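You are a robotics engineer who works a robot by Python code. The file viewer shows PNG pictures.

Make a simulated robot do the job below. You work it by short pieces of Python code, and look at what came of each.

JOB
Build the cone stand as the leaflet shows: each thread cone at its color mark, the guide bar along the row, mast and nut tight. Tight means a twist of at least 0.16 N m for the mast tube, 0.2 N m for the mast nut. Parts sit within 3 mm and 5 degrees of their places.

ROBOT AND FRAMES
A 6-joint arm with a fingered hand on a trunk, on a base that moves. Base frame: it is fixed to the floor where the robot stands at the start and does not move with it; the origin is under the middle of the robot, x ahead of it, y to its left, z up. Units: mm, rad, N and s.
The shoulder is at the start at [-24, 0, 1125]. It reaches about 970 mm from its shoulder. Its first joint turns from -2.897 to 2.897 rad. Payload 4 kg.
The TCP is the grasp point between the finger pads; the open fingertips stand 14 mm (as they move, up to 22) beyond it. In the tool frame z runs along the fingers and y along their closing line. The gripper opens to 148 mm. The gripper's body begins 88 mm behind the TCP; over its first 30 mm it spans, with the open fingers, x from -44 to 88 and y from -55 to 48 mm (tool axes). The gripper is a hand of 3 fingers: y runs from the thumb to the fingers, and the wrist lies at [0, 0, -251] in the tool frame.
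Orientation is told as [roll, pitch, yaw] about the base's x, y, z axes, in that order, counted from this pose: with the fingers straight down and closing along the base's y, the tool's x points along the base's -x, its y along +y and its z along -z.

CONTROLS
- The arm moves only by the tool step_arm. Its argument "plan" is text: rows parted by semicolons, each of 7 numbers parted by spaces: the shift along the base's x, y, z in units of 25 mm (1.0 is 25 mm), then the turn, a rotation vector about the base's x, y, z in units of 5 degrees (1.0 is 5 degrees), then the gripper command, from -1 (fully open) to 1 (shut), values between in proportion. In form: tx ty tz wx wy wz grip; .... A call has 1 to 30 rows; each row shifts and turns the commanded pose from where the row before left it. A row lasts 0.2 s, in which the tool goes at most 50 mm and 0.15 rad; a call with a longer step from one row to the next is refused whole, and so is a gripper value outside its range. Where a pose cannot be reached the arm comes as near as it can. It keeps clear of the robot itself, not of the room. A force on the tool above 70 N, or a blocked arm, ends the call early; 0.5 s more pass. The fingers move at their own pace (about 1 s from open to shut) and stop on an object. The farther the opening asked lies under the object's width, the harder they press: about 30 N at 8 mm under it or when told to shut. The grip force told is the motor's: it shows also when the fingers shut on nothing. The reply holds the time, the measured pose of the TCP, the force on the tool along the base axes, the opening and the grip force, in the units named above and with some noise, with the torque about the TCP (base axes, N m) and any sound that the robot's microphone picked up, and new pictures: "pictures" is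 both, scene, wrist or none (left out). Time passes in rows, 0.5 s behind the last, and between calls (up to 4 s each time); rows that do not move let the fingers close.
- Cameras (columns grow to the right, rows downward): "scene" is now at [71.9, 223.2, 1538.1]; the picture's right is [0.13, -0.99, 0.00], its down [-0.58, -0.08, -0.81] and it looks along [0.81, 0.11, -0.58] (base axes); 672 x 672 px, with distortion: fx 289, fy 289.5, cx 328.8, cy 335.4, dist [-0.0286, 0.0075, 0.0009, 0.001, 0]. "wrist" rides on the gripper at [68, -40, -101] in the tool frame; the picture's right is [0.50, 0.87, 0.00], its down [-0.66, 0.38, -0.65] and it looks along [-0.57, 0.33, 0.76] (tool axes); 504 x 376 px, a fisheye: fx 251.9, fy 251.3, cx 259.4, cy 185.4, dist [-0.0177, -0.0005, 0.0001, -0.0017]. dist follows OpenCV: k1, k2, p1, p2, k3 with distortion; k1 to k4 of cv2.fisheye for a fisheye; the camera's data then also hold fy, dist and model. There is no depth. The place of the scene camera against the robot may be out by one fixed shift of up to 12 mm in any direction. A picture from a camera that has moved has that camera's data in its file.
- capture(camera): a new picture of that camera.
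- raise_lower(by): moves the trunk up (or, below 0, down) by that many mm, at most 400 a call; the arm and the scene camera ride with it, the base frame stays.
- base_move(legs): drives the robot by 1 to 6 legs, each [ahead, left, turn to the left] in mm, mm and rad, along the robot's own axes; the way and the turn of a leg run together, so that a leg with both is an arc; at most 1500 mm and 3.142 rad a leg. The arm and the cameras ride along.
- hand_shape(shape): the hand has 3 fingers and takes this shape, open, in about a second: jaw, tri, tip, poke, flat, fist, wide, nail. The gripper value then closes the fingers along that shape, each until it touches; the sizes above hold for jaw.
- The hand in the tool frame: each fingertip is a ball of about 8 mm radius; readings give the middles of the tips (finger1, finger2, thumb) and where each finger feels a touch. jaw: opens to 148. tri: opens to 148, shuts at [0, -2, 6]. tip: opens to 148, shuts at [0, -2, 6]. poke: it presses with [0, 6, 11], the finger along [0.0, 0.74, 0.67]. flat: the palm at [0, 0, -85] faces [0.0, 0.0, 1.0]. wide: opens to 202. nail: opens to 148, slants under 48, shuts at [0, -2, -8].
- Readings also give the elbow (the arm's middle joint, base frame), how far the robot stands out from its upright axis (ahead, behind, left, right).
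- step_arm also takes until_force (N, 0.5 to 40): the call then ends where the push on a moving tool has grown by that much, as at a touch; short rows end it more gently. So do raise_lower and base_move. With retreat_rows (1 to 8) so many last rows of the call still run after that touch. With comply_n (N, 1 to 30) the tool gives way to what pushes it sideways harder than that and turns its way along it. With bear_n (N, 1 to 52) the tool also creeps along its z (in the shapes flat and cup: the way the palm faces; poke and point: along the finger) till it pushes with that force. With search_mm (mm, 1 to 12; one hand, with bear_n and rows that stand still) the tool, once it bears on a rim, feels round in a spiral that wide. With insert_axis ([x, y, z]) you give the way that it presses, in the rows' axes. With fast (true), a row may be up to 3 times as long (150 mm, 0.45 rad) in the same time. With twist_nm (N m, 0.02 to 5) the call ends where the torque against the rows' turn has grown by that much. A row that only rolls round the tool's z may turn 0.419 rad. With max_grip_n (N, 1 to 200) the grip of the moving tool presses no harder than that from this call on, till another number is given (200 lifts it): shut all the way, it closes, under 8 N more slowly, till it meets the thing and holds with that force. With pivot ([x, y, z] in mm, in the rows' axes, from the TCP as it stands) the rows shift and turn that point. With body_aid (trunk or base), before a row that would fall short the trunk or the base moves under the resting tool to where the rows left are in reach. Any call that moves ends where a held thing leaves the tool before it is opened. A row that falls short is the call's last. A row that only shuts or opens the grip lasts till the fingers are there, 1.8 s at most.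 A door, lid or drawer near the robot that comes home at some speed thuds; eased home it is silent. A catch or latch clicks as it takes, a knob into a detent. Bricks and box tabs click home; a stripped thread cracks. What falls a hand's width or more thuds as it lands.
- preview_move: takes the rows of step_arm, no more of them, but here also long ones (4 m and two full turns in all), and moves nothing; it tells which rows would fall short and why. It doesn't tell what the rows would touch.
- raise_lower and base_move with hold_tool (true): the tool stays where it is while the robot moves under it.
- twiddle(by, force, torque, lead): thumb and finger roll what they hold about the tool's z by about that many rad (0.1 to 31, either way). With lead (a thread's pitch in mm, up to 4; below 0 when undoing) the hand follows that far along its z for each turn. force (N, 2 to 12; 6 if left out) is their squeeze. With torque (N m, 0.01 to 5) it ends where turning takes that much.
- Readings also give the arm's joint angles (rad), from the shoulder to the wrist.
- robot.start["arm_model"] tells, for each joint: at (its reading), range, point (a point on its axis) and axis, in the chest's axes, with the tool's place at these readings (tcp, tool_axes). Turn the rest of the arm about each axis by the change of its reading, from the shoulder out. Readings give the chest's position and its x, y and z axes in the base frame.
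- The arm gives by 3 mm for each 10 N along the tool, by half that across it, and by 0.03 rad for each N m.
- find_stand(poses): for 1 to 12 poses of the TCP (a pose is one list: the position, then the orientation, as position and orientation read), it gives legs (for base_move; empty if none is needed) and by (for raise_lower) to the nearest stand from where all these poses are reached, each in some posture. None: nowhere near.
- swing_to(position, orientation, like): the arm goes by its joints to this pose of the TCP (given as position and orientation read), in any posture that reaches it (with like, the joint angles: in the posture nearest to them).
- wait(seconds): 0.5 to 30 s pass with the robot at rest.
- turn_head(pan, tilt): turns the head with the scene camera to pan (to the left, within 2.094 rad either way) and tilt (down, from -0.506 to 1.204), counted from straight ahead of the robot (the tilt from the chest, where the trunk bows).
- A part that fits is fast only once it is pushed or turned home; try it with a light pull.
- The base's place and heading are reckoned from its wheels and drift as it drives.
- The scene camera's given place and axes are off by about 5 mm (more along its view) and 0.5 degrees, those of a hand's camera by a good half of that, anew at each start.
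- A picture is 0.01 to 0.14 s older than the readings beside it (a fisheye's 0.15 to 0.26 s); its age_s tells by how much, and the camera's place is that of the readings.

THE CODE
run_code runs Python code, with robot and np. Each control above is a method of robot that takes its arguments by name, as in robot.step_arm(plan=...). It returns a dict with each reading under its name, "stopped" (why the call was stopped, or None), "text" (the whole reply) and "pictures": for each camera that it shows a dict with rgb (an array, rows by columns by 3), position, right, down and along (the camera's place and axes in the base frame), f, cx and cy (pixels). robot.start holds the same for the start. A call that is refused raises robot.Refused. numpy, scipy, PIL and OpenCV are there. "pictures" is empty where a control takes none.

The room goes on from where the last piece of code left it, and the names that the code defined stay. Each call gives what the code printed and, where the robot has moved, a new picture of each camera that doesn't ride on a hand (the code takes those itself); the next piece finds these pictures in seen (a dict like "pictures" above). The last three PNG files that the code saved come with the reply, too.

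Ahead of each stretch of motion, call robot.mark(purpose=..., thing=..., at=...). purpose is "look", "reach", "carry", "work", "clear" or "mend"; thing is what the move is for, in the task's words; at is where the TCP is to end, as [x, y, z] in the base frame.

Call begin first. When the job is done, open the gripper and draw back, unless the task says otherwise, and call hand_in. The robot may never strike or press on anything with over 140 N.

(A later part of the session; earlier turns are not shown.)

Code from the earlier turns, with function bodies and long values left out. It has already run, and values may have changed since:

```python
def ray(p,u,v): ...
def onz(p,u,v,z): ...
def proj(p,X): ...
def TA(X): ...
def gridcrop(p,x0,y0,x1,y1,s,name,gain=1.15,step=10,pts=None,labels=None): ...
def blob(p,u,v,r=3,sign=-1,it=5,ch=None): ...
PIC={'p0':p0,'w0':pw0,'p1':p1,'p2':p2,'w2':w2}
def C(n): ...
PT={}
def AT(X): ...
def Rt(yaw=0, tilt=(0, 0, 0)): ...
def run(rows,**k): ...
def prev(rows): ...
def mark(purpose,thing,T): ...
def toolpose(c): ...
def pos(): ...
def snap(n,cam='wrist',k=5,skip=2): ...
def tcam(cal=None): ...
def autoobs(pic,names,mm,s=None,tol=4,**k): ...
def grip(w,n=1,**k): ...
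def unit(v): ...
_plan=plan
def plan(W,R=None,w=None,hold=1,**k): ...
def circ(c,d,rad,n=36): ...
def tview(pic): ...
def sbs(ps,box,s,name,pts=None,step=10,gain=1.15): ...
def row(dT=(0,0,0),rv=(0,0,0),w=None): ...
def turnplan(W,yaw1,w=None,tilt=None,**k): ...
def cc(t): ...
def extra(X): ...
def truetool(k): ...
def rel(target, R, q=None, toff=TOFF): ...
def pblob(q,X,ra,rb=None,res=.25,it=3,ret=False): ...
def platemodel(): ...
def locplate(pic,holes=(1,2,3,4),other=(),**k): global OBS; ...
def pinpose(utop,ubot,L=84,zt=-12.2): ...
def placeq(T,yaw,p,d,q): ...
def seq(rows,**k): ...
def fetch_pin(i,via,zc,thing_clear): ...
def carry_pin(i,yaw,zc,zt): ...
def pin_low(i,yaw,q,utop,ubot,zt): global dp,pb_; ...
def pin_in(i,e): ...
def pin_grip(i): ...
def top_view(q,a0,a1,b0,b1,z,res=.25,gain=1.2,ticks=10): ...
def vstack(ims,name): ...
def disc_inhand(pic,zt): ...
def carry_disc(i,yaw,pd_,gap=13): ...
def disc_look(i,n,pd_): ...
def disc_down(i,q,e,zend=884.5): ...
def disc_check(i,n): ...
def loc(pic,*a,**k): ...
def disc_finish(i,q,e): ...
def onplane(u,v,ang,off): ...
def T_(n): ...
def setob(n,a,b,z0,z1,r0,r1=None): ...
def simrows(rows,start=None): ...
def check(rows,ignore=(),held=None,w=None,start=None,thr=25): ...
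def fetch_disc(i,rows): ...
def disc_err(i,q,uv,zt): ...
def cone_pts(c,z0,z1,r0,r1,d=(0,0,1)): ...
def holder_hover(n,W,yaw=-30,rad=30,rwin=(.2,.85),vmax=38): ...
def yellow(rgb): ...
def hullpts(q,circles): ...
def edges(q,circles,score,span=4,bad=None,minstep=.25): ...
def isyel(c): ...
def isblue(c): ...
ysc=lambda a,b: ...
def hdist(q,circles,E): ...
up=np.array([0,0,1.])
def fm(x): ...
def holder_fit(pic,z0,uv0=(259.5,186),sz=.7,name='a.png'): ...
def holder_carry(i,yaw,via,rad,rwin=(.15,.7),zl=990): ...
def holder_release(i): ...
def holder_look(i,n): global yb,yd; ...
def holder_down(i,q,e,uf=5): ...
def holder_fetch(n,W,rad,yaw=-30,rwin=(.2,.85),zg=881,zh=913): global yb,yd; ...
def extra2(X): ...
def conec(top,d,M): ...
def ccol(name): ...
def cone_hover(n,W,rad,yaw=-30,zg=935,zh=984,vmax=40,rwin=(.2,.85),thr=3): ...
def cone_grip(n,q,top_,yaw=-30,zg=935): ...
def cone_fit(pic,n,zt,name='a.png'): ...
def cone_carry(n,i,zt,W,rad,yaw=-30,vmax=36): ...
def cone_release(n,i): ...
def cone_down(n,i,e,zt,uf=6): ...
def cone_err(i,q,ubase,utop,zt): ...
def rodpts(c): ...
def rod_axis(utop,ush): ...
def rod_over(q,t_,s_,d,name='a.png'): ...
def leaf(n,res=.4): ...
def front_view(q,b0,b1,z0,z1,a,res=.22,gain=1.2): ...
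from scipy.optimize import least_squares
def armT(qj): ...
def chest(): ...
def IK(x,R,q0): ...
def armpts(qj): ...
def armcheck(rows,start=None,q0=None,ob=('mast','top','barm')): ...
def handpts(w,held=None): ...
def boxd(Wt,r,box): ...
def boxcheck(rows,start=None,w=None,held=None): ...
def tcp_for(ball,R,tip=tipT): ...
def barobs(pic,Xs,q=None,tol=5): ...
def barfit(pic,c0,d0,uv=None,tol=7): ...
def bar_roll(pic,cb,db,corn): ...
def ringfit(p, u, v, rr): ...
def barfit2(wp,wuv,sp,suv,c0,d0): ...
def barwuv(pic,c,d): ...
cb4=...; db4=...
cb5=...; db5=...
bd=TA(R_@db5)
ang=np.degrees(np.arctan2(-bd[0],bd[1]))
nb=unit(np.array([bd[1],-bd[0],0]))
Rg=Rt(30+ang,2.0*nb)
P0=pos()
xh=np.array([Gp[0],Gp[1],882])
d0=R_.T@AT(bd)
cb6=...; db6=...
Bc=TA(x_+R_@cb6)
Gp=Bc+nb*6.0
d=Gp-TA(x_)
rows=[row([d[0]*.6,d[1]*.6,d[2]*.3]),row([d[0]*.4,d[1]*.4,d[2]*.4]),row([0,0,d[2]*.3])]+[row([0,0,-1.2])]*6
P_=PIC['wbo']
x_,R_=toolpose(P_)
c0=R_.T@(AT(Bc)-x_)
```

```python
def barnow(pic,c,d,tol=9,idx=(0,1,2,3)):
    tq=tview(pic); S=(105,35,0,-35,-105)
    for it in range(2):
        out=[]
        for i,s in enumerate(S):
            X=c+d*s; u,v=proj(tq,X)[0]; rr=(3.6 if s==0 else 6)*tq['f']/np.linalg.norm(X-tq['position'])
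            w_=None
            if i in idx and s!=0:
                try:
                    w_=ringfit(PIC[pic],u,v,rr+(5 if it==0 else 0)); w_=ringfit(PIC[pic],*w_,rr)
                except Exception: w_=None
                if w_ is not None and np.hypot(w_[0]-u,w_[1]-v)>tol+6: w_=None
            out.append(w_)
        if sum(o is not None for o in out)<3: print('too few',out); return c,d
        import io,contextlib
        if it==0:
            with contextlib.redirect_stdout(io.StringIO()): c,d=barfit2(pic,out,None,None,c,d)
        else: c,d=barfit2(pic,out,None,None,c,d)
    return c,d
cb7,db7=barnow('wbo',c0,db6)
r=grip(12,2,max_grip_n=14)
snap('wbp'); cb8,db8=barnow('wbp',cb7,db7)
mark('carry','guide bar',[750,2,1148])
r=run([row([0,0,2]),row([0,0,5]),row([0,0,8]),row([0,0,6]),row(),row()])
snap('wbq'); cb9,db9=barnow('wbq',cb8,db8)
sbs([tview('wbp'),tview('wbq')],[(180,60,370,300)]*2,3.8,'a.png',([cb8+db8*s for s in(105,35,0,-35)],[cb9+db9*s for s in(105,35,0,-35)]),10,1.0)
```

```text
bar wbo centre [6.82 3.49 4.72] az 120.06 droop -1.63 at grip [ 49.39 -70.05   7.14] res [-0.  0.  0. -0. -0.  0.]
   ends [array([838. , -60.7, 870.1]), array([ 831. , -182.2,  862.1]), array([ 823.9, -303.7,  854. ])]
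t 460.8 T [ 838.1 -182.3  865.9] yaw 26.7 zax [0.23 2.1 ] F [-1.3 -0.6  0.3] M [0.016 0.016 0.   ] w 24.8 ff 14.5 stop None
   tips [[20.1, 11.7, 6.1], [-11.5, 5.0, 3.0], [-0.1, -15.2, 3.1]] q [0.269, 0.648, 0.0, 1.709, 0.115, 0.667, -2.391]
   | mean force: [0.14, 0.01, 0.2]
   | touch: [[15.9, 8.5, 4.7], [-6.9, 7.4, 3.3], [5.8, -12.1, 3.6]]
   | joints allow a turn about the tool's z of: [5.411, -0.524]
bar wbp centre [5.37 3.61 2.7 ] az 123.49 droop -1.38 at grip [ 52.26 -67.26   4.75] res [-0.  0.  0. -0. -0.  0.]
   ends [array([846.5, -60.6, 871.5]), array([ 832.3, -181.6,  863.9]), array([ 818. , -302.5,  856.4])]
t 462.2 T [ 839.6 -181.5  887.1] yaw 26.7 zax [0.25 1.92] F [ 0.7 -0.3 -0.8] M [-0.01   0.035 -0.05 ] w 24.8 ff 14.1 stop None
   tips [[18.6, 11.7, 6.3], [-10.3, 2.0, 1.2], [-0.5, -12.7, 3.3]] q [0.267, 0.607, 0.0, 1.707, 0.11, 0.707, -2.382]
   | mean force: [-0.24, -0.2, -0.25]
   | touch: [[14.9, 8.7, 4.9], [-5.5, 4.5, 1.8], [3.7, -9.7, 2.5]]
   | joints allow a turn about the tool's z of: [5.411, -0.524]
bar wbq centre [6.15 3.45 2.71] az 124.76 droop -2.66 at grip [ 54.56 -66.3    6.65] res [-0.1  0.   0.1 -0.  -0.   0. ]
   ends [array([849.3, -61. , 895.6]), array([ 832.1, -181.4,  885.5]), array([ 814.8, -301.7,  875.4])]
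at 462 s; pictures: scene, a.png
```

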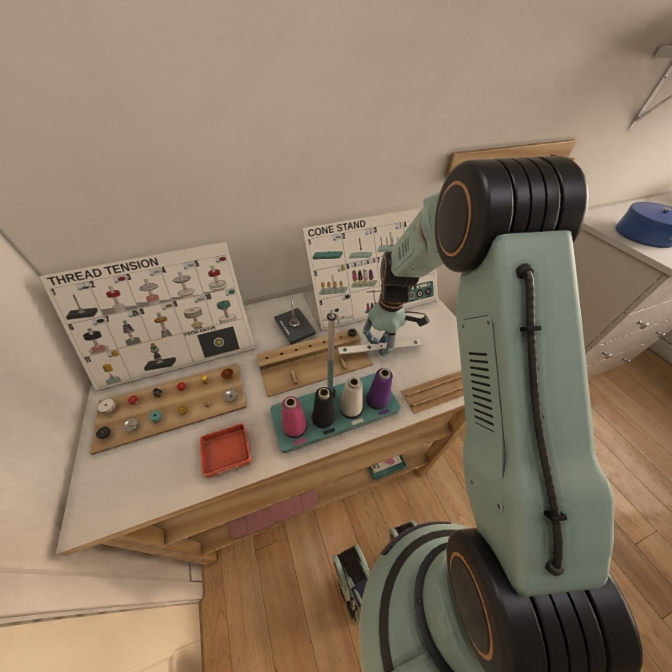

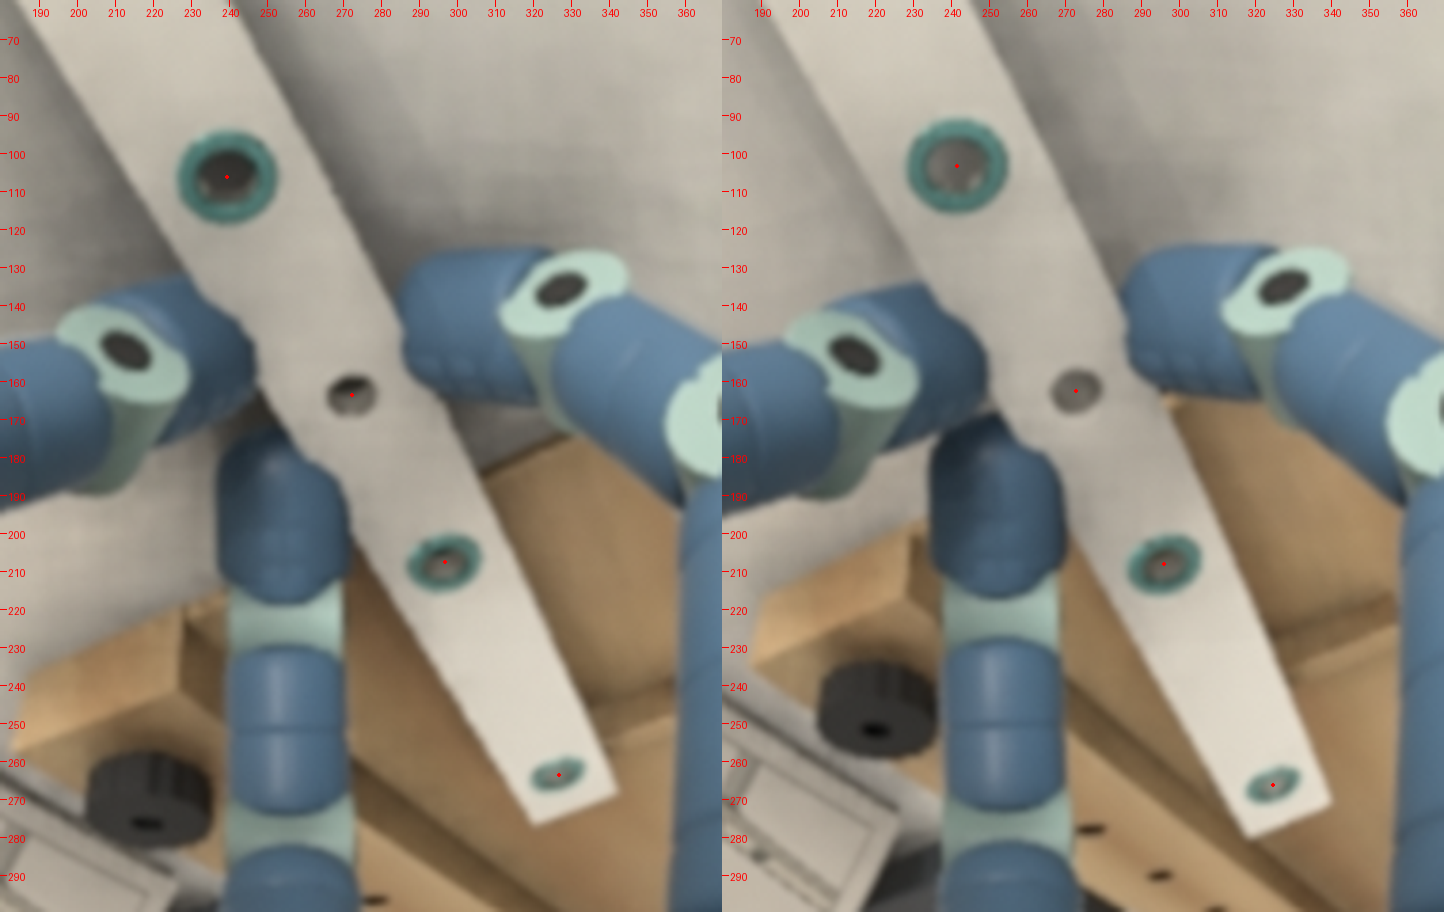

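```python
from scipy.ndimage import map_coordinates, gaussian_filter
def baraxes(d,roll):
    n0=unit(np.cross(d,[0,0,1.])); m0=np.cross(n0,d); n=n0*np.cos(roll)+m0*np.sin(roll); return n,np.cross(n,d)
def ring_roll(pic,c,d,ss=(-35,35,105),R_=None):
    tq=tview(pic); a=PIC[pic]['rgb'].astype(float); g=gaussian_filter(np.log(a[...,1]+5)-np.log(a[...,0]+5),.4); n0,m0=baraxes(d,0); res=[]
    for s in ss:
        P=[]
        for t in np.radians(np.arange(0,360,8)):
            e=d*np.cos(t)+n0*np.sin(t); rs=np.linspace(4.7,8,34); uv=proj(tq,[c+d*s+e*r_ for r_ in rs]); v=map_coordinates(g,[uv[:,1],uv[:,0]],order=1)
            hi=v[:8].max(); lo=np.median(v[-6:]); k=np.nonzero(v>(hi+lo)/2)[0]
            if hi-lo<.1 or not len(k) or k[-1]>=len(v)-1: continue
            k=k[-1]; f=(v[k]-(hi+lo)/2)/(v[k]-v[k+1]); P.append(uv[k]*(1-f)+uv[k+1]*f)
        rays=np.array([unit(ray(tq,*p)) for p in P]); o=tq['position']
        def f(v):
            n,m=baraxes(d,v[0]); cc_=c+d*(s+v[1])+n*v[2]; t=((cc_-o)@m)/(rays@m); X=o+rays*t[:,None]; return np.linalg.norm(X-cc_,axis=1)-v[3]
        r_=least_squares(f,[0,0,0,6],loss='soft_l1',f_scale=.1); res.append((round(np.degrees(r_.x[0]),1),round(r_.x[3],2),round(r_.fun.std(),2)))
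    print(pic,res); return res
ring_roll('wbo',cb7,db7); ring_roll('wbp',cb8,db8); ring_roll('wbq',cb9,db9)
sbs([tview('wbo'),tview('wbq')],[(315,245,360,290),(305,250,350,295)],14,'a.png',([],[]),5,1.0)
# stud from the release picture
autoobs('wrh',['e2','e3'],6,s=.4,tol=3); qh_=locplate('wrh',(),other=('e1','e2','e3','e4'))
gridcrop(qh_,228,190,280,252,14,'b.png',step=5,pts=circ(AT([744.4,2,1154]),up,3,16)+circ(AT([744.4,2,1141]),up,8.6,32))
```

```text
wbo [(np.float64(0.2), np.float64(5.73), np.float64(0.03)), (np.float64(0.2), np.float64(5.81), np.float64(0.07)), (np.float64(0.3), np.float64(5.95), np.float64(0.19))]
wbp [(np.float64(4.7), np.float64(5.74), np.float64(0.03)), (np.float64(4.0), np.float64(5.83), np.float64(0.11)), (np.float64(2.2), np.float64(5.92), np.float64(0.19))]
wbq [(np.float64(6.7), np.float64(5.78), np.float64(0.03)), (np.float64(5.4), np.float64(5.86), np.float64(0.1)), (np.float64(3.4), np.float64(5.91), np.float64(0.21))]
wrh e2(-0.7,-0.1) e3(-0.3,-0.3)
wrh 
wrh e1(3.5,3.2)X e2(-0.7,-0.1) e3(-0.3,-0.3) e4(-0.2,3.2)X
loc wrh [0.15 0.58 0.18] [ 0.3 -0.2  0.2] cost 0.4 2
at 462 s; pictures: a.png, b.png
```

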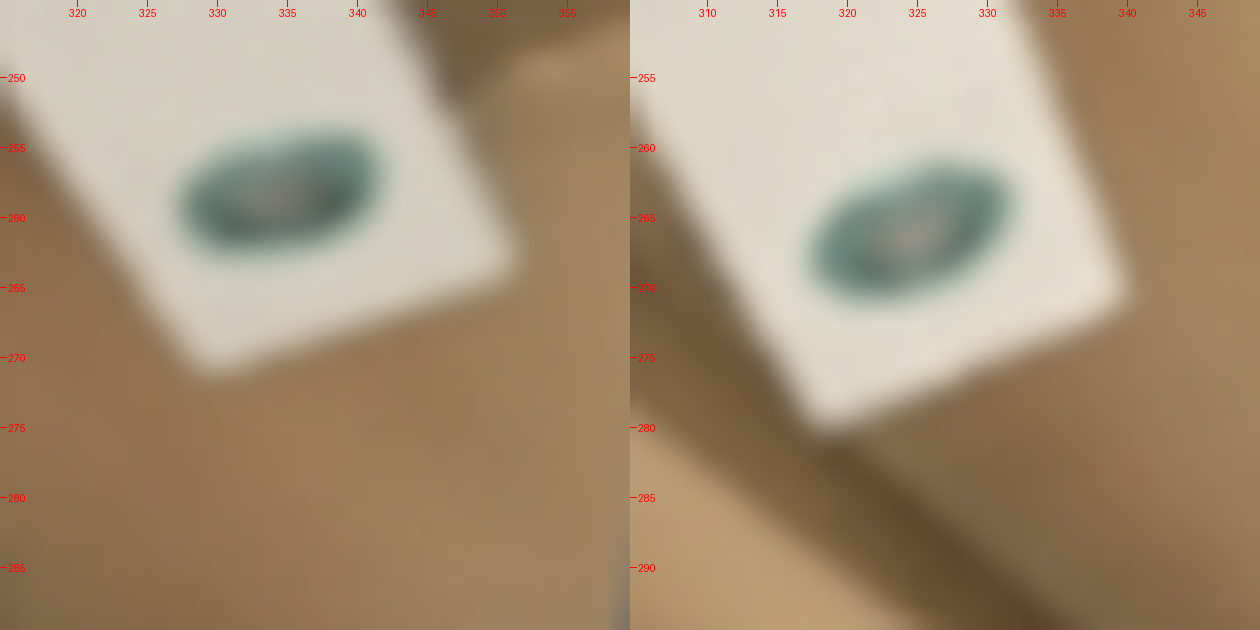

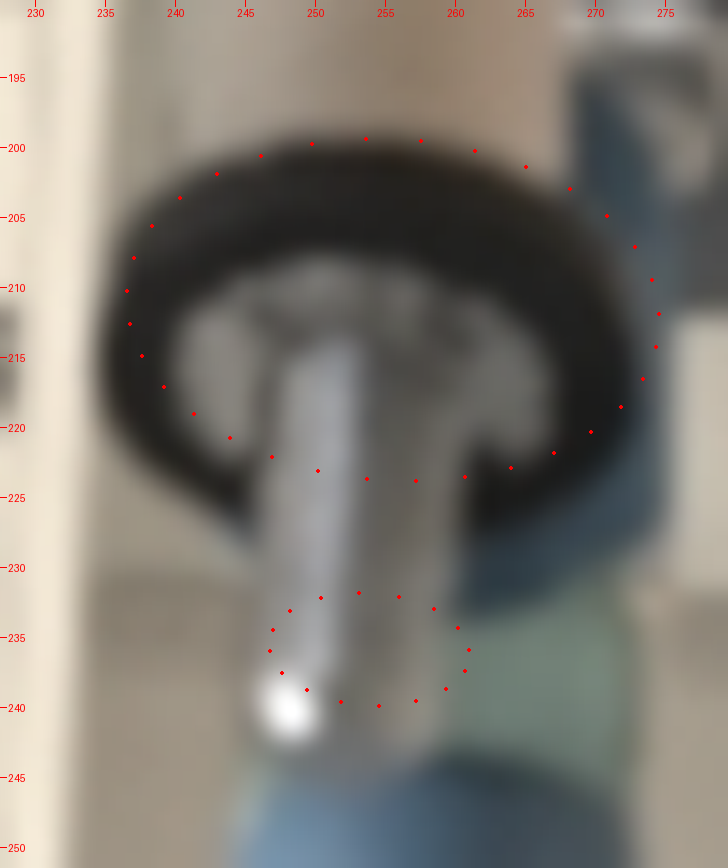

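```python
ROW=unit(np.array([-0.0103,1,0]))
def barR(d,roll):
    n,m=baraxes(d,np.radians(roll)); A=np.stack([d,m,np.cross(d,m)],1); dw=AT(ROW); mw=np.array([0,0,-1.]); Bm=np.stack([dw,mw,np.cross(dw,mw)],1); return Bm@A.T
Rb=barR(db9,6.3); print(np.degrees(TA(Rb[:,2])[:2]))
xh=TA(AT([744.4+17,1.5,1156+42])-Rb@cb9); print(xh)
n_,m_=baraxes(db9,np.radians(6.3))
held=[[*(cb9+db9*s+m_*2+n_*e),3] for s in np.linspace(-122,122,49) for e in(-9,0,9)]
P0=pos()
rows=plan([[P0[0],P0[1]+5,1010],[815,-50,1200],xh],Rb,None,rwin=(.05,.8),hold=2,rad=70,vmax=34,acc=8); print(len(rows))
check(rows,held=held,w=25,thr=60); armcheck(rows); prev(rows)
tq=tcam(); print(proj(tq,[Rb.T@(AT([744.4,1.5,z_])-AT(xh)) for z_ in(1156,1143)]))
```

```text
[-6.25281934 -2.72354141]
[ 768.6662517     2.37315939 1199.88682797]
18
clear {'tops': (32.8, 'f1', 17), 'nut': (41.1, 'f2', 0), 'topc': (45.5, 'f1', 14), 'peg': (51.2, 'held', 0), 'mast': (52.2, 'held', 10)}
forearm {'topc': (129.4, 0), 'tops': (129.5, 0), 'mast': (133.9, 0)} q7 -2.38 -2.03 q5 -0.05 0.11 q6 0.72 1.49
every row is in reach
fingertips at the last pose, as now bent (base frame): [[709.0, 227.0, 1195.0], [735.0, 245.0, 1196.0], [741.0, 228.0, 1195.0]]
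[[288.68245549 119.86341688]
 [285.32872727 113.34805312]]
at 462 s; pictures: scene
```

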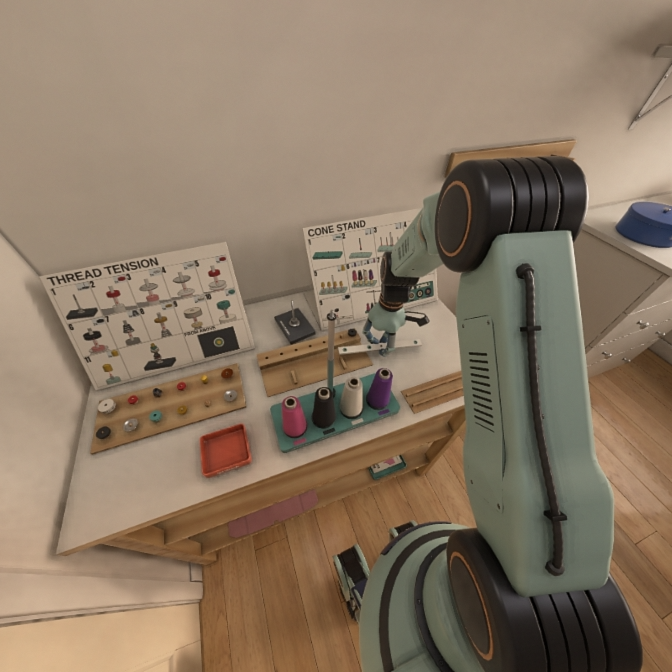

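```python
xh=TA(AT([744.4+18,1.5+7,1156+42])-Rb@cb9)
mark('carry','guide bar',TA(AT([744.4,1.5,1147])-Rb@cb9))
rows=plan([[P0[0],P0[1]+5,1010],[815,-50,1200],xh],Rb,None,rwin=(.05,.8),hold=2,rad=70,vmax=34,acc=8)
run(rows); snap('wbr'); snap('sbr','scene',k=10,skip=0)
cbA,dbA=barnow('wbr',cb9,db9); ring_roll('wbr',cbA,dbA)
q=C('wbr'); gridcrop(q,0,0,504,376,2.5,'a.png',step=20,pts=[AT([744.4,1.5,1156])]+[PT['m%d'%i] for i in(1,2,3,4)]+[PT['nut']])
gridcrop(q,255,80,315,140,14,'b.png',step=5,pts=circ(AT([744.4,1.5,1156]),up,3,16)+circ(AT([744.4,1.5,1143]),up,8.6,32))
```

```text
t 466.1 T [ 768.7   10.6 1198.7] yaw 35.4 zax [-6.31 -2.87] F [ 0.6  0.  -0.7] M [ 0.016  0.016 -0.01 ] w 24.9 ff 14.2 stop None
   tips [[19.8, 11.4, 6.0], [-8.9, -0.5, 0.3], [0.0, -12.7, 1.8]] q [-0.175, 0.124, 0.0, 1.513, -0.052, 1.491, -2.002]
   | mean force: [0.02, -0.12, -0.21]
   | touch: [[15.4, 8.1, 4.9], [-4.0, 3.1, 1.0], [4.1, -10.4, 3.6]]
   | joints allow a turn about the tool's z of: [4.887, -0.873]
bar wbr centre [8.92 2.56 0.34] az 125.78 droop -5.44 at grip [ 58.39 -66.08   8.39] res [-0.6  0.3  0.9 -0.4 -0.3  0.2]
   ends [array([ 762.9,  129.6, 1205.7]), array([ 760.8,    7.7, 1200.3]), array([ 758.7, -114.1, 1194.8])]
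wbr [(np.float64(16.4), np.float64(5.82), np.float64(0.08)), (np.float64(6.4), np.float64(5.86), np.float64(0.12)), (np.float64(3.7), np.float64(5.91), np.float64(0.16))]
at 466 s; pictures: scene, a.png, b.png
```

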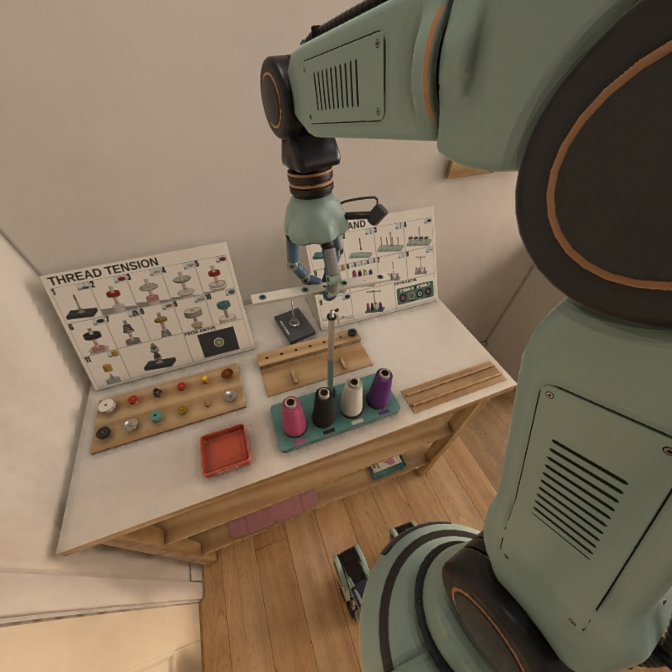

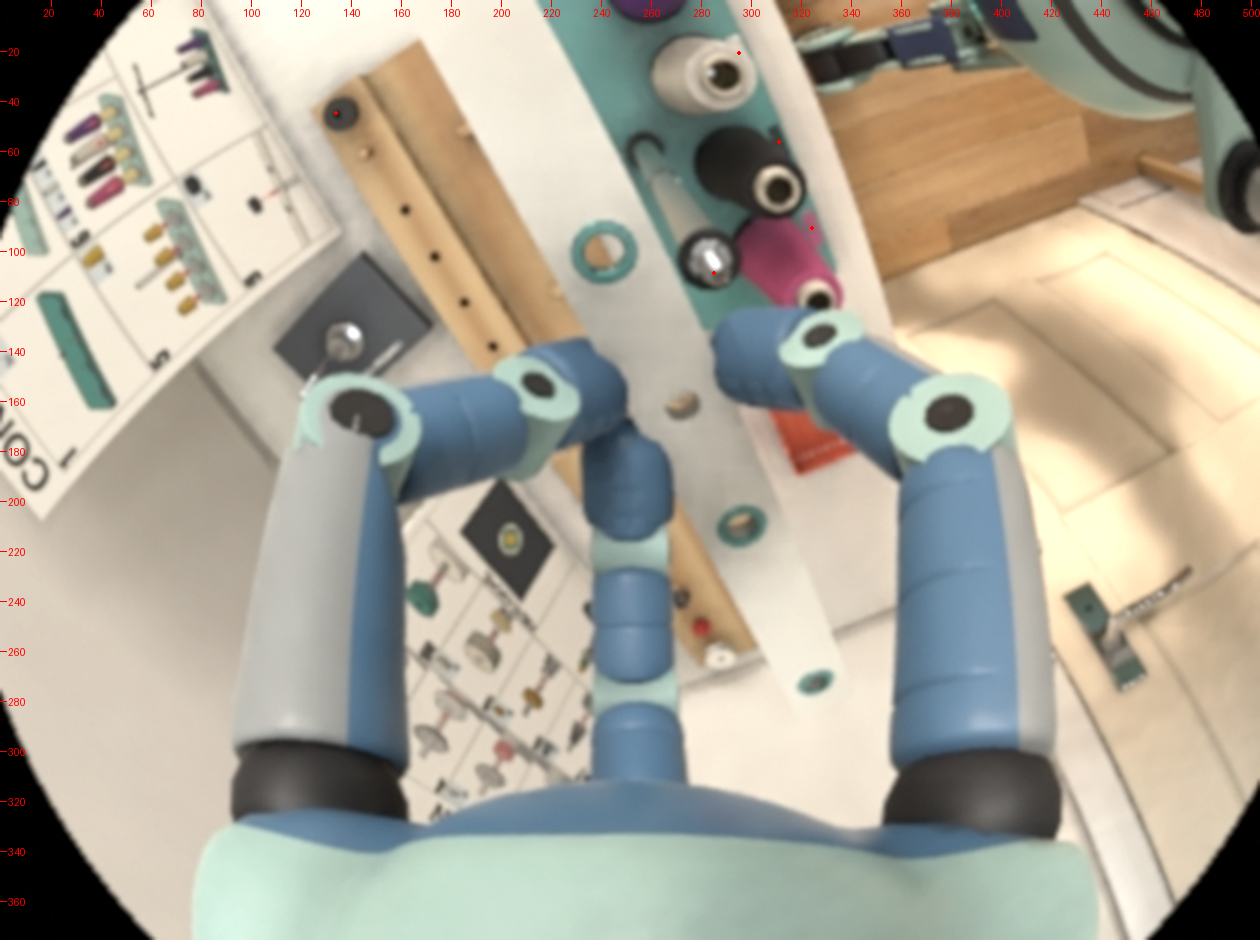

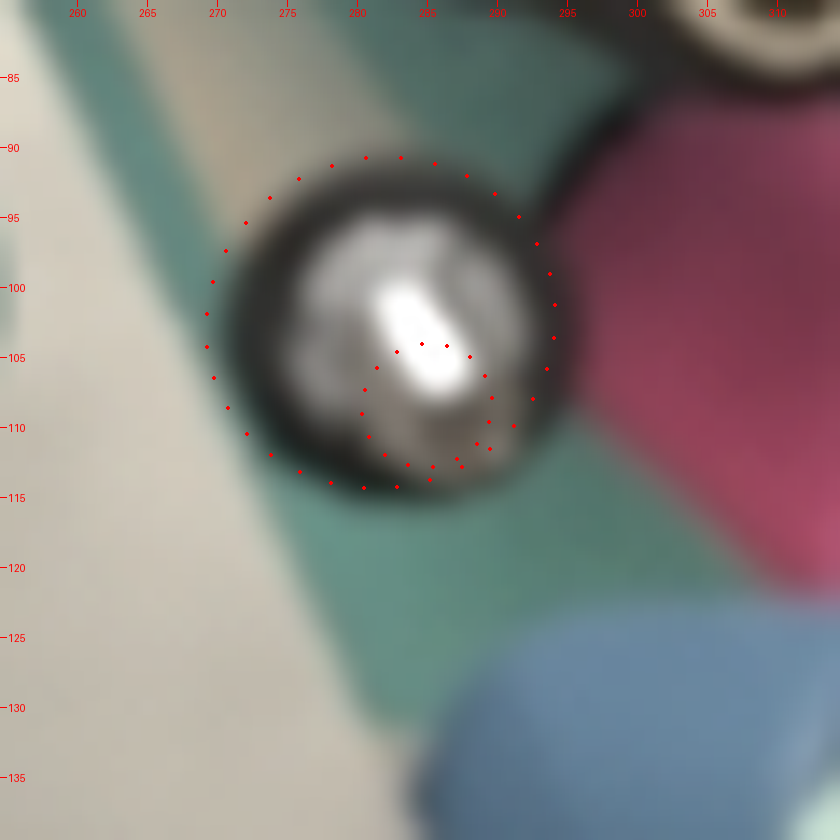

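```python
def ringpts(pic,c,d,roll,s):
    tq=tview(pic); a=PIC[pic]['rgb'].astype(float); g=gaussian_filter(a[...,1]-a[...,0]-0.0*a[...,2],.4)/gaussian_filter(a.sum(2)/3,3); n0,m0=baraxes(d,roll); P=[]
    for t in np.radians(np.arange(0,360,8)):
        e=d*np.cos(t)+n0*np.sin(t); rs=np.linspace(4.4,8.2,39); uv=proj(tq,[c+d*s+e*r_ for r_ in rs]); v=map_coordinates(g,[uv[:,1],uv[:,0]],order=1)
        hi=v[:14].max(); lo=np.median(v[-6:]); k=np.nonzero(v>(hi+lo)/2)[0]
        if hi-lo<.08 or not len(k) or k[-1]>=len(v)-1: continue
        k=k[-1]; f=(v[k]-(hi+lo)/2)/(v[k]-v[k+1]); P.append(uv[k]*(1-f)+uv[k+1]*f)
    return np.array(P)
def bar6(pic,c,d,roll,ss=(-35,35,105),verbose=True):
    tq=tview(pic); o=tq['position']; roll=np.radians(roll)
    for it in range(3):
        Ps=[ringpts(pic,c,d,roll,s) for s in ss]; rays=[np.array([unit(ray(tq,*p)) for p in P]) for P in Ps]; d0=d
        def un(v): return v[:3],unit(d0+v[3]*np.cross(d0,[0,0,1])+v[4]*np.array([0,0,1.])),v[5]
        def f(v):
            c_,d_,ro=un(v); n,m=baraxes(d_,ro); e=[]
            for s,ry,k in zip(ss,rays,range(9)):
                cc_=c_+d_*s; t=((cc_-o)@m)/(ry@m); X=o+ry*t[:,None]; e.append((np.linalg.norm(X-cc_,axis=1)-v[6+k])*(1 if s<0 else .6 if s<50 else .25))
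            return np.concatenate(e)
        r_=least_squares(f,np.r_[c,0,0,roll,[5.8]*len(ss)],loss='soft_l1',f_scale=.06); c,d,roll=un(r_.x)
    if verbose:
        x_,R_=toolpose(PIC[pic]); n,m=baraxes(d,roll); dw=TA(R_@d); mw=TA(R_@m)
        print(pic,'c',c.round(2),'az',np.degrees(np.arctan2(d[1],d[0])).round(1),'droop',np.degrees(np.arcsin(d[2])).round(1),'roll',np.degrees(roll).round(1),'R',r_.x[6:].round(2),'rms',r_.fun.std().round(3),'| world',TA(x_+R_@c).round(1),'yaw err',np.degrees(np.arctan2(-dw[0],dw[1])-np.arctan2(-ROW[0],ROW[1])).round(1),'tilt',np.degrees(mw[:2]).round(1))
    return c,d,np.degrees(roll)
bar6('wbo',cb7,db7,0); bar6('wbq',cb9,db9,6); cbA,dbA,rlA=bar6('wbr',cbA,dbA,7)
n_,m_=baraxes(dbA,np.radians(rlA))
pts=circ(cbA,m_,3.3,20)+circ(cbA+m_*4,m_,3.3,20)+sum([circ(cbA+dbA*s,m_,5.8,20) for s in(-35,35,105)],[])+[cbA+dbA*s+n_*e for s in np.arange(-70,123,6) for e in(-10.2,10.2)]
gridcrop(tview('wbr'),205,70,350,300,5,'a.png',pts=pts,gain=1.0)
```

```text
wbo c [6.97 3.34 4.11] az 120.1 droop -1.4 roll 0.3 R [5.71 5.91 6.26] rms 0.059 | world [ 830.9 -182.4  862.7] yaw err -4.0 tilt [0.6 3.6]
wbq c [6.42 3.29 1.97] az 124.9 droop -2.4 roll 7.9 R [5.76 5.98 6.2 ] rms 0.062 | world [ 831.9 -181.7  886.2] yaw err -8.9 tilt [8.3 3.3]
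wbr c [7.01 2.77 1.84] az 124.8 droop -6.0 roll 9.8 R [5.84 6.   6.11] rms 0.067 | world [ 762.     8.9 1198.5] yaw err -0.6 tilt [3.4 3.3]
at 466 s; pictures: a.png
```

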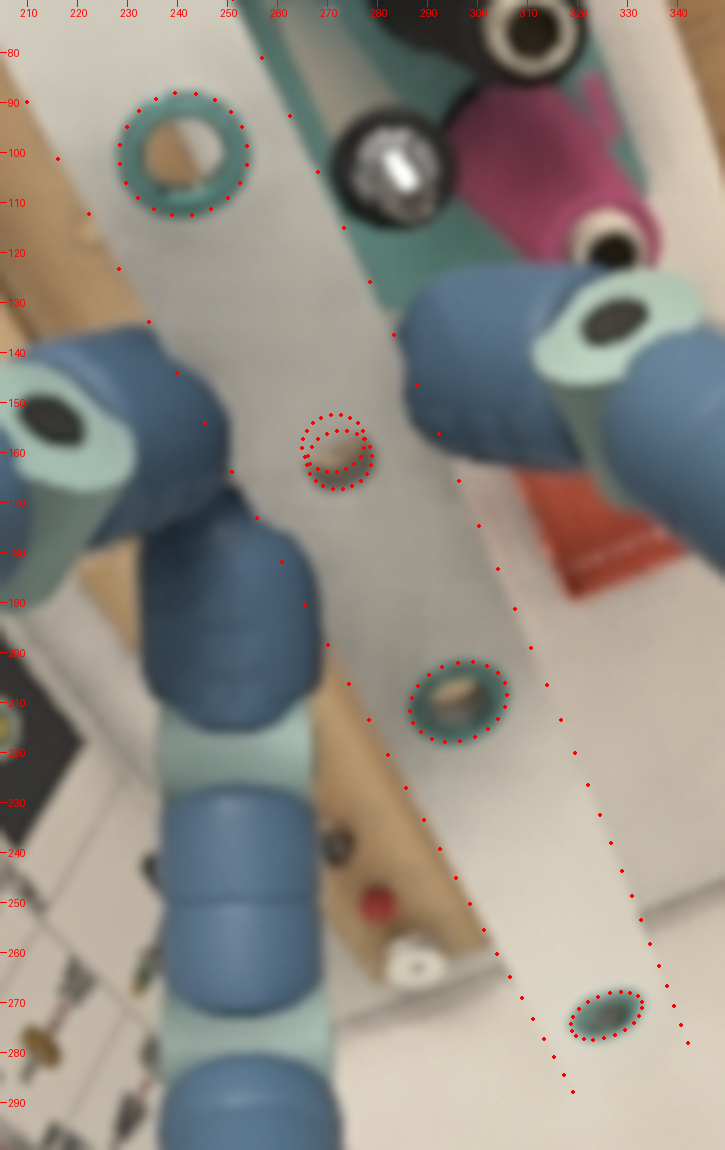

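```python
q=C('wbr')
def tri2(L):
    A=np.zeros((3,3)); b=np.zeros(3); D=[]
    for q_,u,v in L:
        d=unit(ray(q_,u,v)); M_=(np.eye(3)-np.outer(d,d))/np.linalg.norm(q_['position']-AT([744,2,1150]))**2; A+=M_; b+=M_@q_['position']
    X=np.linalg.solve(A,b); print(TA(X).round(2),[ (proj(q_,X)[0]-(u,v)).round(1) for q_,u,v in L]); return X
for qq in (qh_,C('wrh')):
    tri2([(qq,253.6,216.5),(q,283.2,103.4)]); tri2([(qq,252.7,240.5),(q,286,109.5)])
for z_ in(1141,1143,1145): print(z_,TA(onz(q,283.2,103.4,z_)).round(1),TA(onz(qh_,253.6,216.5,z_)).round(1))
gridcrop(C('sbr'),315,280,350,330,16,'a.png',step=5,pts=[AT([744.4,1.5,1156]),AT([744.4,1.5,1143])])
print(TA(C('sbr')['position']), TA(toolpose(PIC['wbr'])[0]), TA(toolpose(PIC['wrh'])[0]), TA(qh_['tool'][0]))
```

```text
[ 743.63    1.5  1144.19] [array([0.4, 0.2]), array([-0.1, -0.6])]
[ 744.02    1.8  1156.63] [array([0.3, 0.2]), array([-0.1, -0.5])]
[ 743.48    1.05 1144.09] [array([0.8, 0.4]), array([-0.2, -1.3])]
[ 743.89    1.36 1156.52] [array([0.7, 0.4]), array([-0.2, -1.2])]
1141 [ 743.7    3.1 1141. ] [ 747.5    1.1 1141. ]
1143 [ 743.7    2.4 1143. ] [ 745.     1.2 1143. ]
1145 [ 743.8    1.7 1145. ] [ 742.5    1.4 1145. ]
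[ 398.99494932  131.5204089  1505.86944125] [ 769.52531626   10.76528362 1199.47776001] [ 740.56581468    2.70505003 1116.46185401] [ 740.73699228    3.33566439 1116.65438002]
at 466 s; pictures: a.png
```

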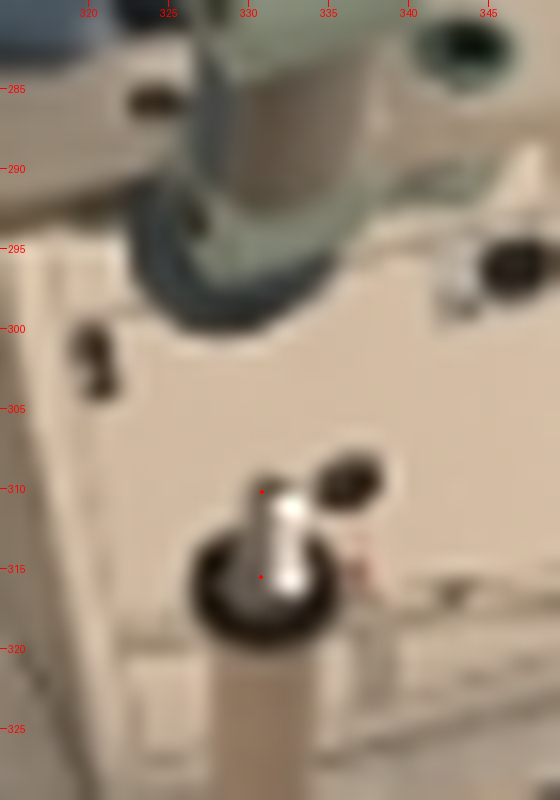

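```python
PT['mstud']=AT([743.9,2.0,1156.5]); PT['mcollar']=AT([743.7,2.0,1144.1])
setob('topc',743.8,2,1139,1144.1,8.7); setob('tops',743.9,2,1144,1156.5,3); setob('mast',744.2,2,868,1139,7)
Rb=barR(dbA,rlA); xg=TA(AT([743.9,2.0,1156.5+4+4])-Rb@cbA); x_,R_=toolpose(PIC['wbr']); P0=TA(x_); print(xg,P0,np.degrees(TA(Rb[:,2])[:2]))
rows=_plan([[xg[0]+2,xg[1]+1,xg[2]+14],xg],Rb,None,start=(P0,R_),vmax=12,acc=4,rad=10,rwin=(0,.7),hold=2); print(len(rows)); check(rows,w=25,thr=20)
run(rows); snap('wbs'); cbB,dbB,rlB=bar6('wbs',cbA,dbA,rlA)
q=C('wbs'); n_,m_=baraxes(dbB,np.radians(rlB)); x_,R_=toolpose(PIC['wbs'])
gridcrop(q,0,0,504,376,2.5,'a.png',step=20,pts=[PT['mstud'],PT['mcollar'],PT['mtop'],PT['nut']]+[PT['m%d'%i] for i in(1,2,3,4)])
gridcrop(q,245,120,300,180,14,'b.png',step=5,pts=circ(PT['mstud'],up,3,16)+circ(PT['mcollar'],up,8.6,32))
```

```text
[ 751.39195635    3.97933111 1164.87852154] [ 769.52531626   10.76528362 1199.47776001] [-9.65438581 -6.12547125]
9
clear {'tops': (3.4, 'f1', 6), 'topc': (10.6, 'f1', 6), 'mast': (15.5, 'f2', 8)}
t 468.2 T [ 752.6    5.  1164.3] yaw 36.0 zax [-9.75 -6.03] F [-0.1 -0.6 -0.9] M [-0.047 -0.016  0.   ] w 24.5 ff 14.4 stop None
   tips [[20.6, 10.5, 6.0], [-8.1, 1.5, -0.4], [0.0, -12.7, 1.8]] q [-0.19, 0.134, 0.0, 1.609, -0.099, 1.457, -1.986]
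   | mean force: [0.1, 0.26, -0.46]
   | touch: [[17.0, 6.6, 5.5], [-3.1, 4.3, 1.4], [4.1, -10.0, 2.6]]
   | joints allow a turn about the tool's z of: [4.887, -0.873]
Traceback (most recent call last):
  File "code140", line 6, in <module>
    run(rows); snap('wbs'); cbB,dbB,rlB=bar6('wbs',cbA,dbA,rlA)
                                        ~~~~^^^^^^^^^^^^^^^^^^^
  File "code138", line 20, in bar6
    r_=least_squares(f,np.r_[c,0,0,roll,[5.8]*len(ss)],loss='soft_l1',f_scale=.06); c,d,roll=un(r_.x)
  File "code138", line 18, in f
    cc_=c_+d_*s; t=((cc_-o)@m)/(ry@m); X=o+ry*t[:,None]; e.append((np.linalg.norm(X-cc_,axis=1)-v[6+k])*(1 if s<0 else .6 if s<50 else .25))
                                ~~^~
ValueError: matmul: Input operand 1 has a mismatch in its core dimension 0, with gufunc signature (n?,k),(k,m?)->(n?,m?) (size 3 is different from 0)
at 468 s; pictures: scene
```

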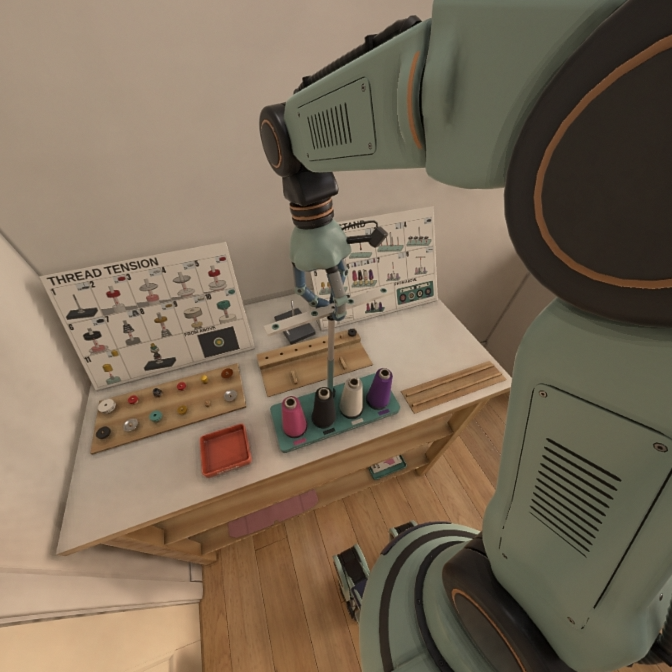

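```python
q=C('wbs')
gridcrop(q,0,0,504,376,2.5,'a.png',step=20,pts=[PT['mstud'],PT['mcollar'],PT['mtop'],PT['nut']]+[PT['m%d'%i] for i in(1,2,3,4)])
gridcrop(q,245,120,300,180,14,'b.png',step=5,pts=circ(PT['mstud'],up,3,16)+circ(PT['mcollar'],up,8.6,32))
```

```text
at 468 s; pictures: a.png, b.png
```

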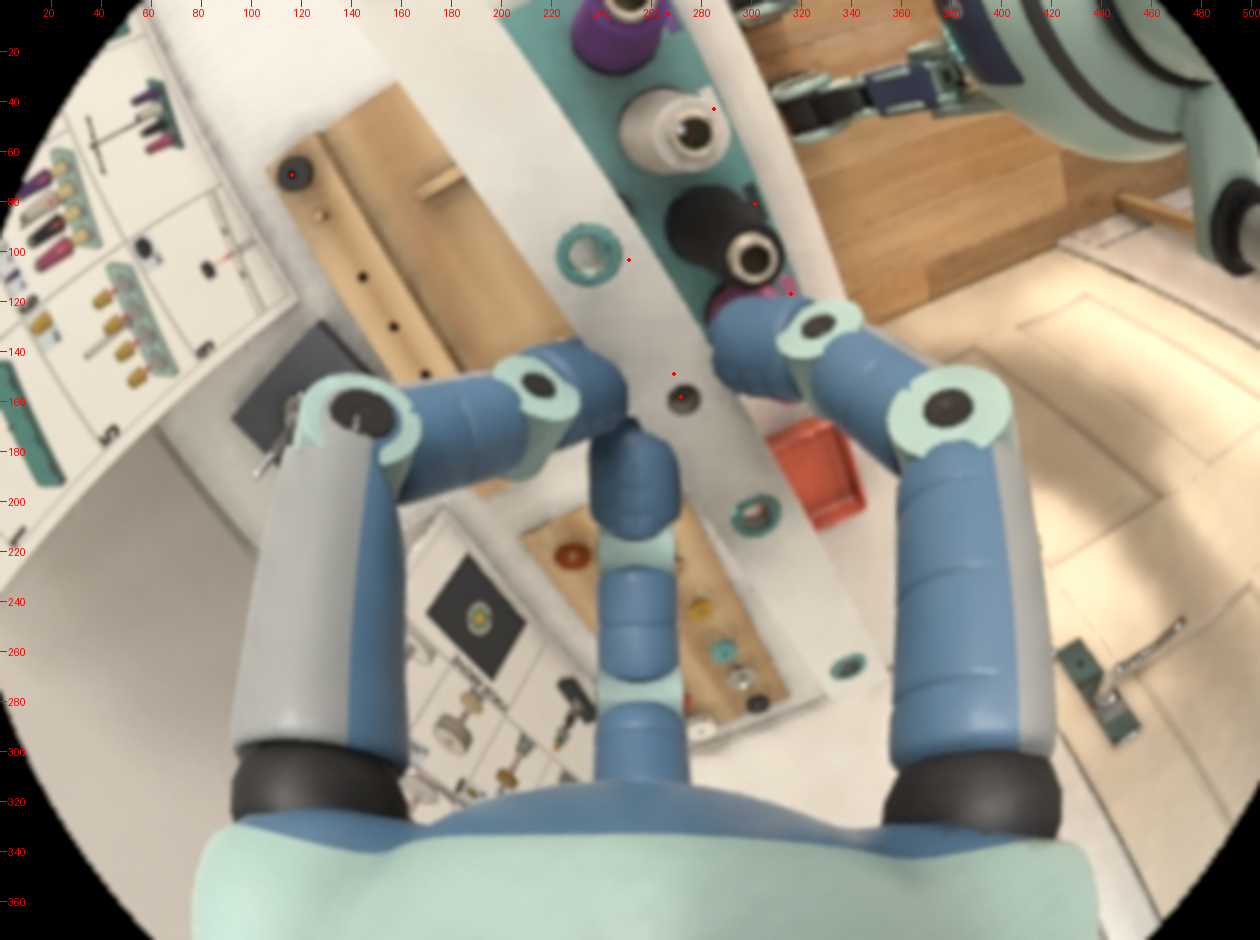

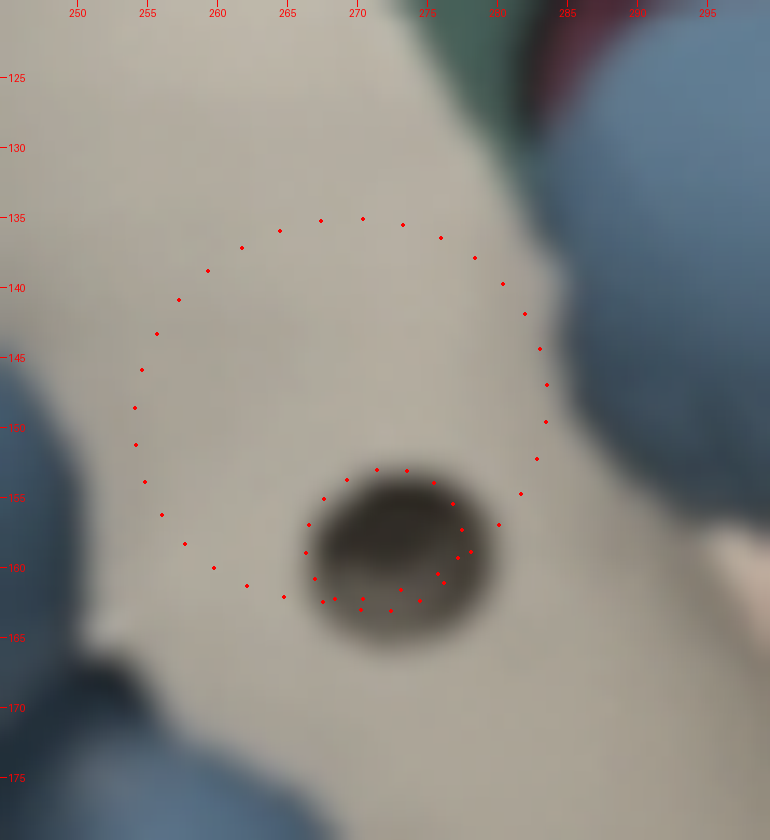

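```python
def barany(pic,c,d,roll):
    # search the swing about the hole first, then the fine fit
    tq=tview(pic); a=PIC[pic]['rgb'].astype(float); g=gaussian_filter((a[...,1]-a[...,0])/(a.sum(2)/3+20),1.0); best=None
    az0=np.arctan2(d[1],d[0]); dr0=np.arcsin(d[2])
    for da in np.radians(np.arange(-16,16.1,1)):
        for dd in np.radians(np.arange(-8,8.1,1)):
            d_=np.array([np.cos(az0+da)*np.cos(dr0+dd),np.sin(az0+da)*np.cos(dr0+dd),np.sin(dr0+dd)]); n,m=baraxes(d_,np.radians(roll)); t=np.radians(np.arange(0,360,45))[:,None]; e=np.cos(t)*d_+np.sin(t)*n
            X=np.vstack([c+d_*s+e*r_ for r_ in(4.8,8.5) for s in(-35,35,105)]); uv=proj(tq,X); v=map_coordinates(g,[uv[:,1],uv[:,0]],order=1); sc=v[:24].mean()-v[24:].mean()
            if best is None or sc>best[0]: best=(sc,d_)
    return bar6(pic,c,best[1],roll)
cbB,dbB,rlB=barany('wbs',cbA+[0.8,0,0],dbA,rlA)
# relative pose against the previous picture from fixed features
qa=C('wbr'); qb=C('wbs')
feat={'nut':((135.5,44.7),(117,69),881.3,7),'h1':((161.5,83.5),(144.5,110),870,3),'h2':((173.3,102),(157,130),870,3),'black':((310.7,75.2),(301.2,102.5),984,6),'white':((289,29.2),(277.3,52.4),984,6.5)}
Xs=[];U=[]
for k,(ua,ub,z_,rr) in feat.items():
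    ua=blob(PIC['wbr'],*ua,rr); ub=blob(PIC['wbs'],*ub,rr*1.08); X=onz(qa,*ua,z_); print(k,TA(X).round(1),(proj(qb,X)[0]-ub).round(2),TA(onz(qb,*ub,z_)-X).round(2))
print(TA(toolpose(PIC['wbs'])[0]), PIC['wbs'].get('spread'))
```

```text
wbs c [8.09 2.41 2.16] az 119.1 droop -5.5 roll 11.2 R [5.86 6.01 6.07] rms 0.067 | world [ 743.4   -0.7 1163.7] yaw err 5.7 tilt [0.6 0.5]
nut [ 909.2 -125.   881.3] [0.45 0.88] [-0.08 -1.75  0.  ]
h1 [910.1 -38.9 870. ] [0.45 0.82] [-0.07 -1.65  0.  ]
h2 [909.9   2.9 870. ] [0.5  0.87] [-0.07 -1.8   0.  ]
black [689.2  37.  984. ] [0.37 1.12] [-0.09 -1.51  0.  ]
white [691.5 -31.  984. ] [0.69 1.14] [ 0.18 -1.56  0.  ]
[ 751.59023546    2.24029847 1164.19664689] [0. 0. 0.]
at 468 s; pictures: none, as the robot has not moved
```

```python
z0=TA(toolpose(PIC['wbs'])[0])[2]
rows=[row([.5,1.4,-.4]),row([0,0,-.8])]+[row([0,0,-1.3])]*13
r=run(rows,until_force=2.5)
snap('wbt'); print('down by',z0-TA(toolpose(PIC['wbt'])[0])[2])
cbC,dbC,rlC=barany('wbt',cbB,dbB,rlB)
q=C('wbt'); gridcrop(q,0,0,504,376,2.5,'a.png',step=20); gridcrop(q,245,130,300,190,14,'b.png',step=5)
```

```text
t 471.7 T [ 751.8    3.5 1148.6] yaw 36.0 zax [-9.75 -6.03] F [0.5 0.2 1.5] M [0.031 0.032 0.   ] w 24.5 ff 13.6 stop stopped in row 15: the force on the tool changed by as much as was asked; the commanded pose now lies on the row's line, as far along as the tool got
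   tips [[20.3, 11.6, 6.4], [-8.0, 0.1, -0.4], [0.0, -12.7, 1.8]] q [-0.19, 0.145, 0.0, 1.639, -0.099, 1.419, -1.981]
   | touch: [[15.7, 9.2, 5.1], [-4.7, 2.1, 0.3], [4.1, -8.7, 2.7]]
   | joints allow a turn about the tool's z of: [4.887, -0.873]
   | stopped in row 15: the force on the tool changed by as much as was asked; the commanded pose now lies on the row's line, as far along as the tool got
down by 14.757960039673662
wbt c [8.15 2.49 1.79] az 120.2 droop -5.7 roll 12.7 R [5.83 6.   6.03] rms 0.067 | world [ 744.2    1.1 1149.4] yaw err 4.6 tilt [2.2 0.7]
at 472 s; pictures: scene, a.png, b.png
```

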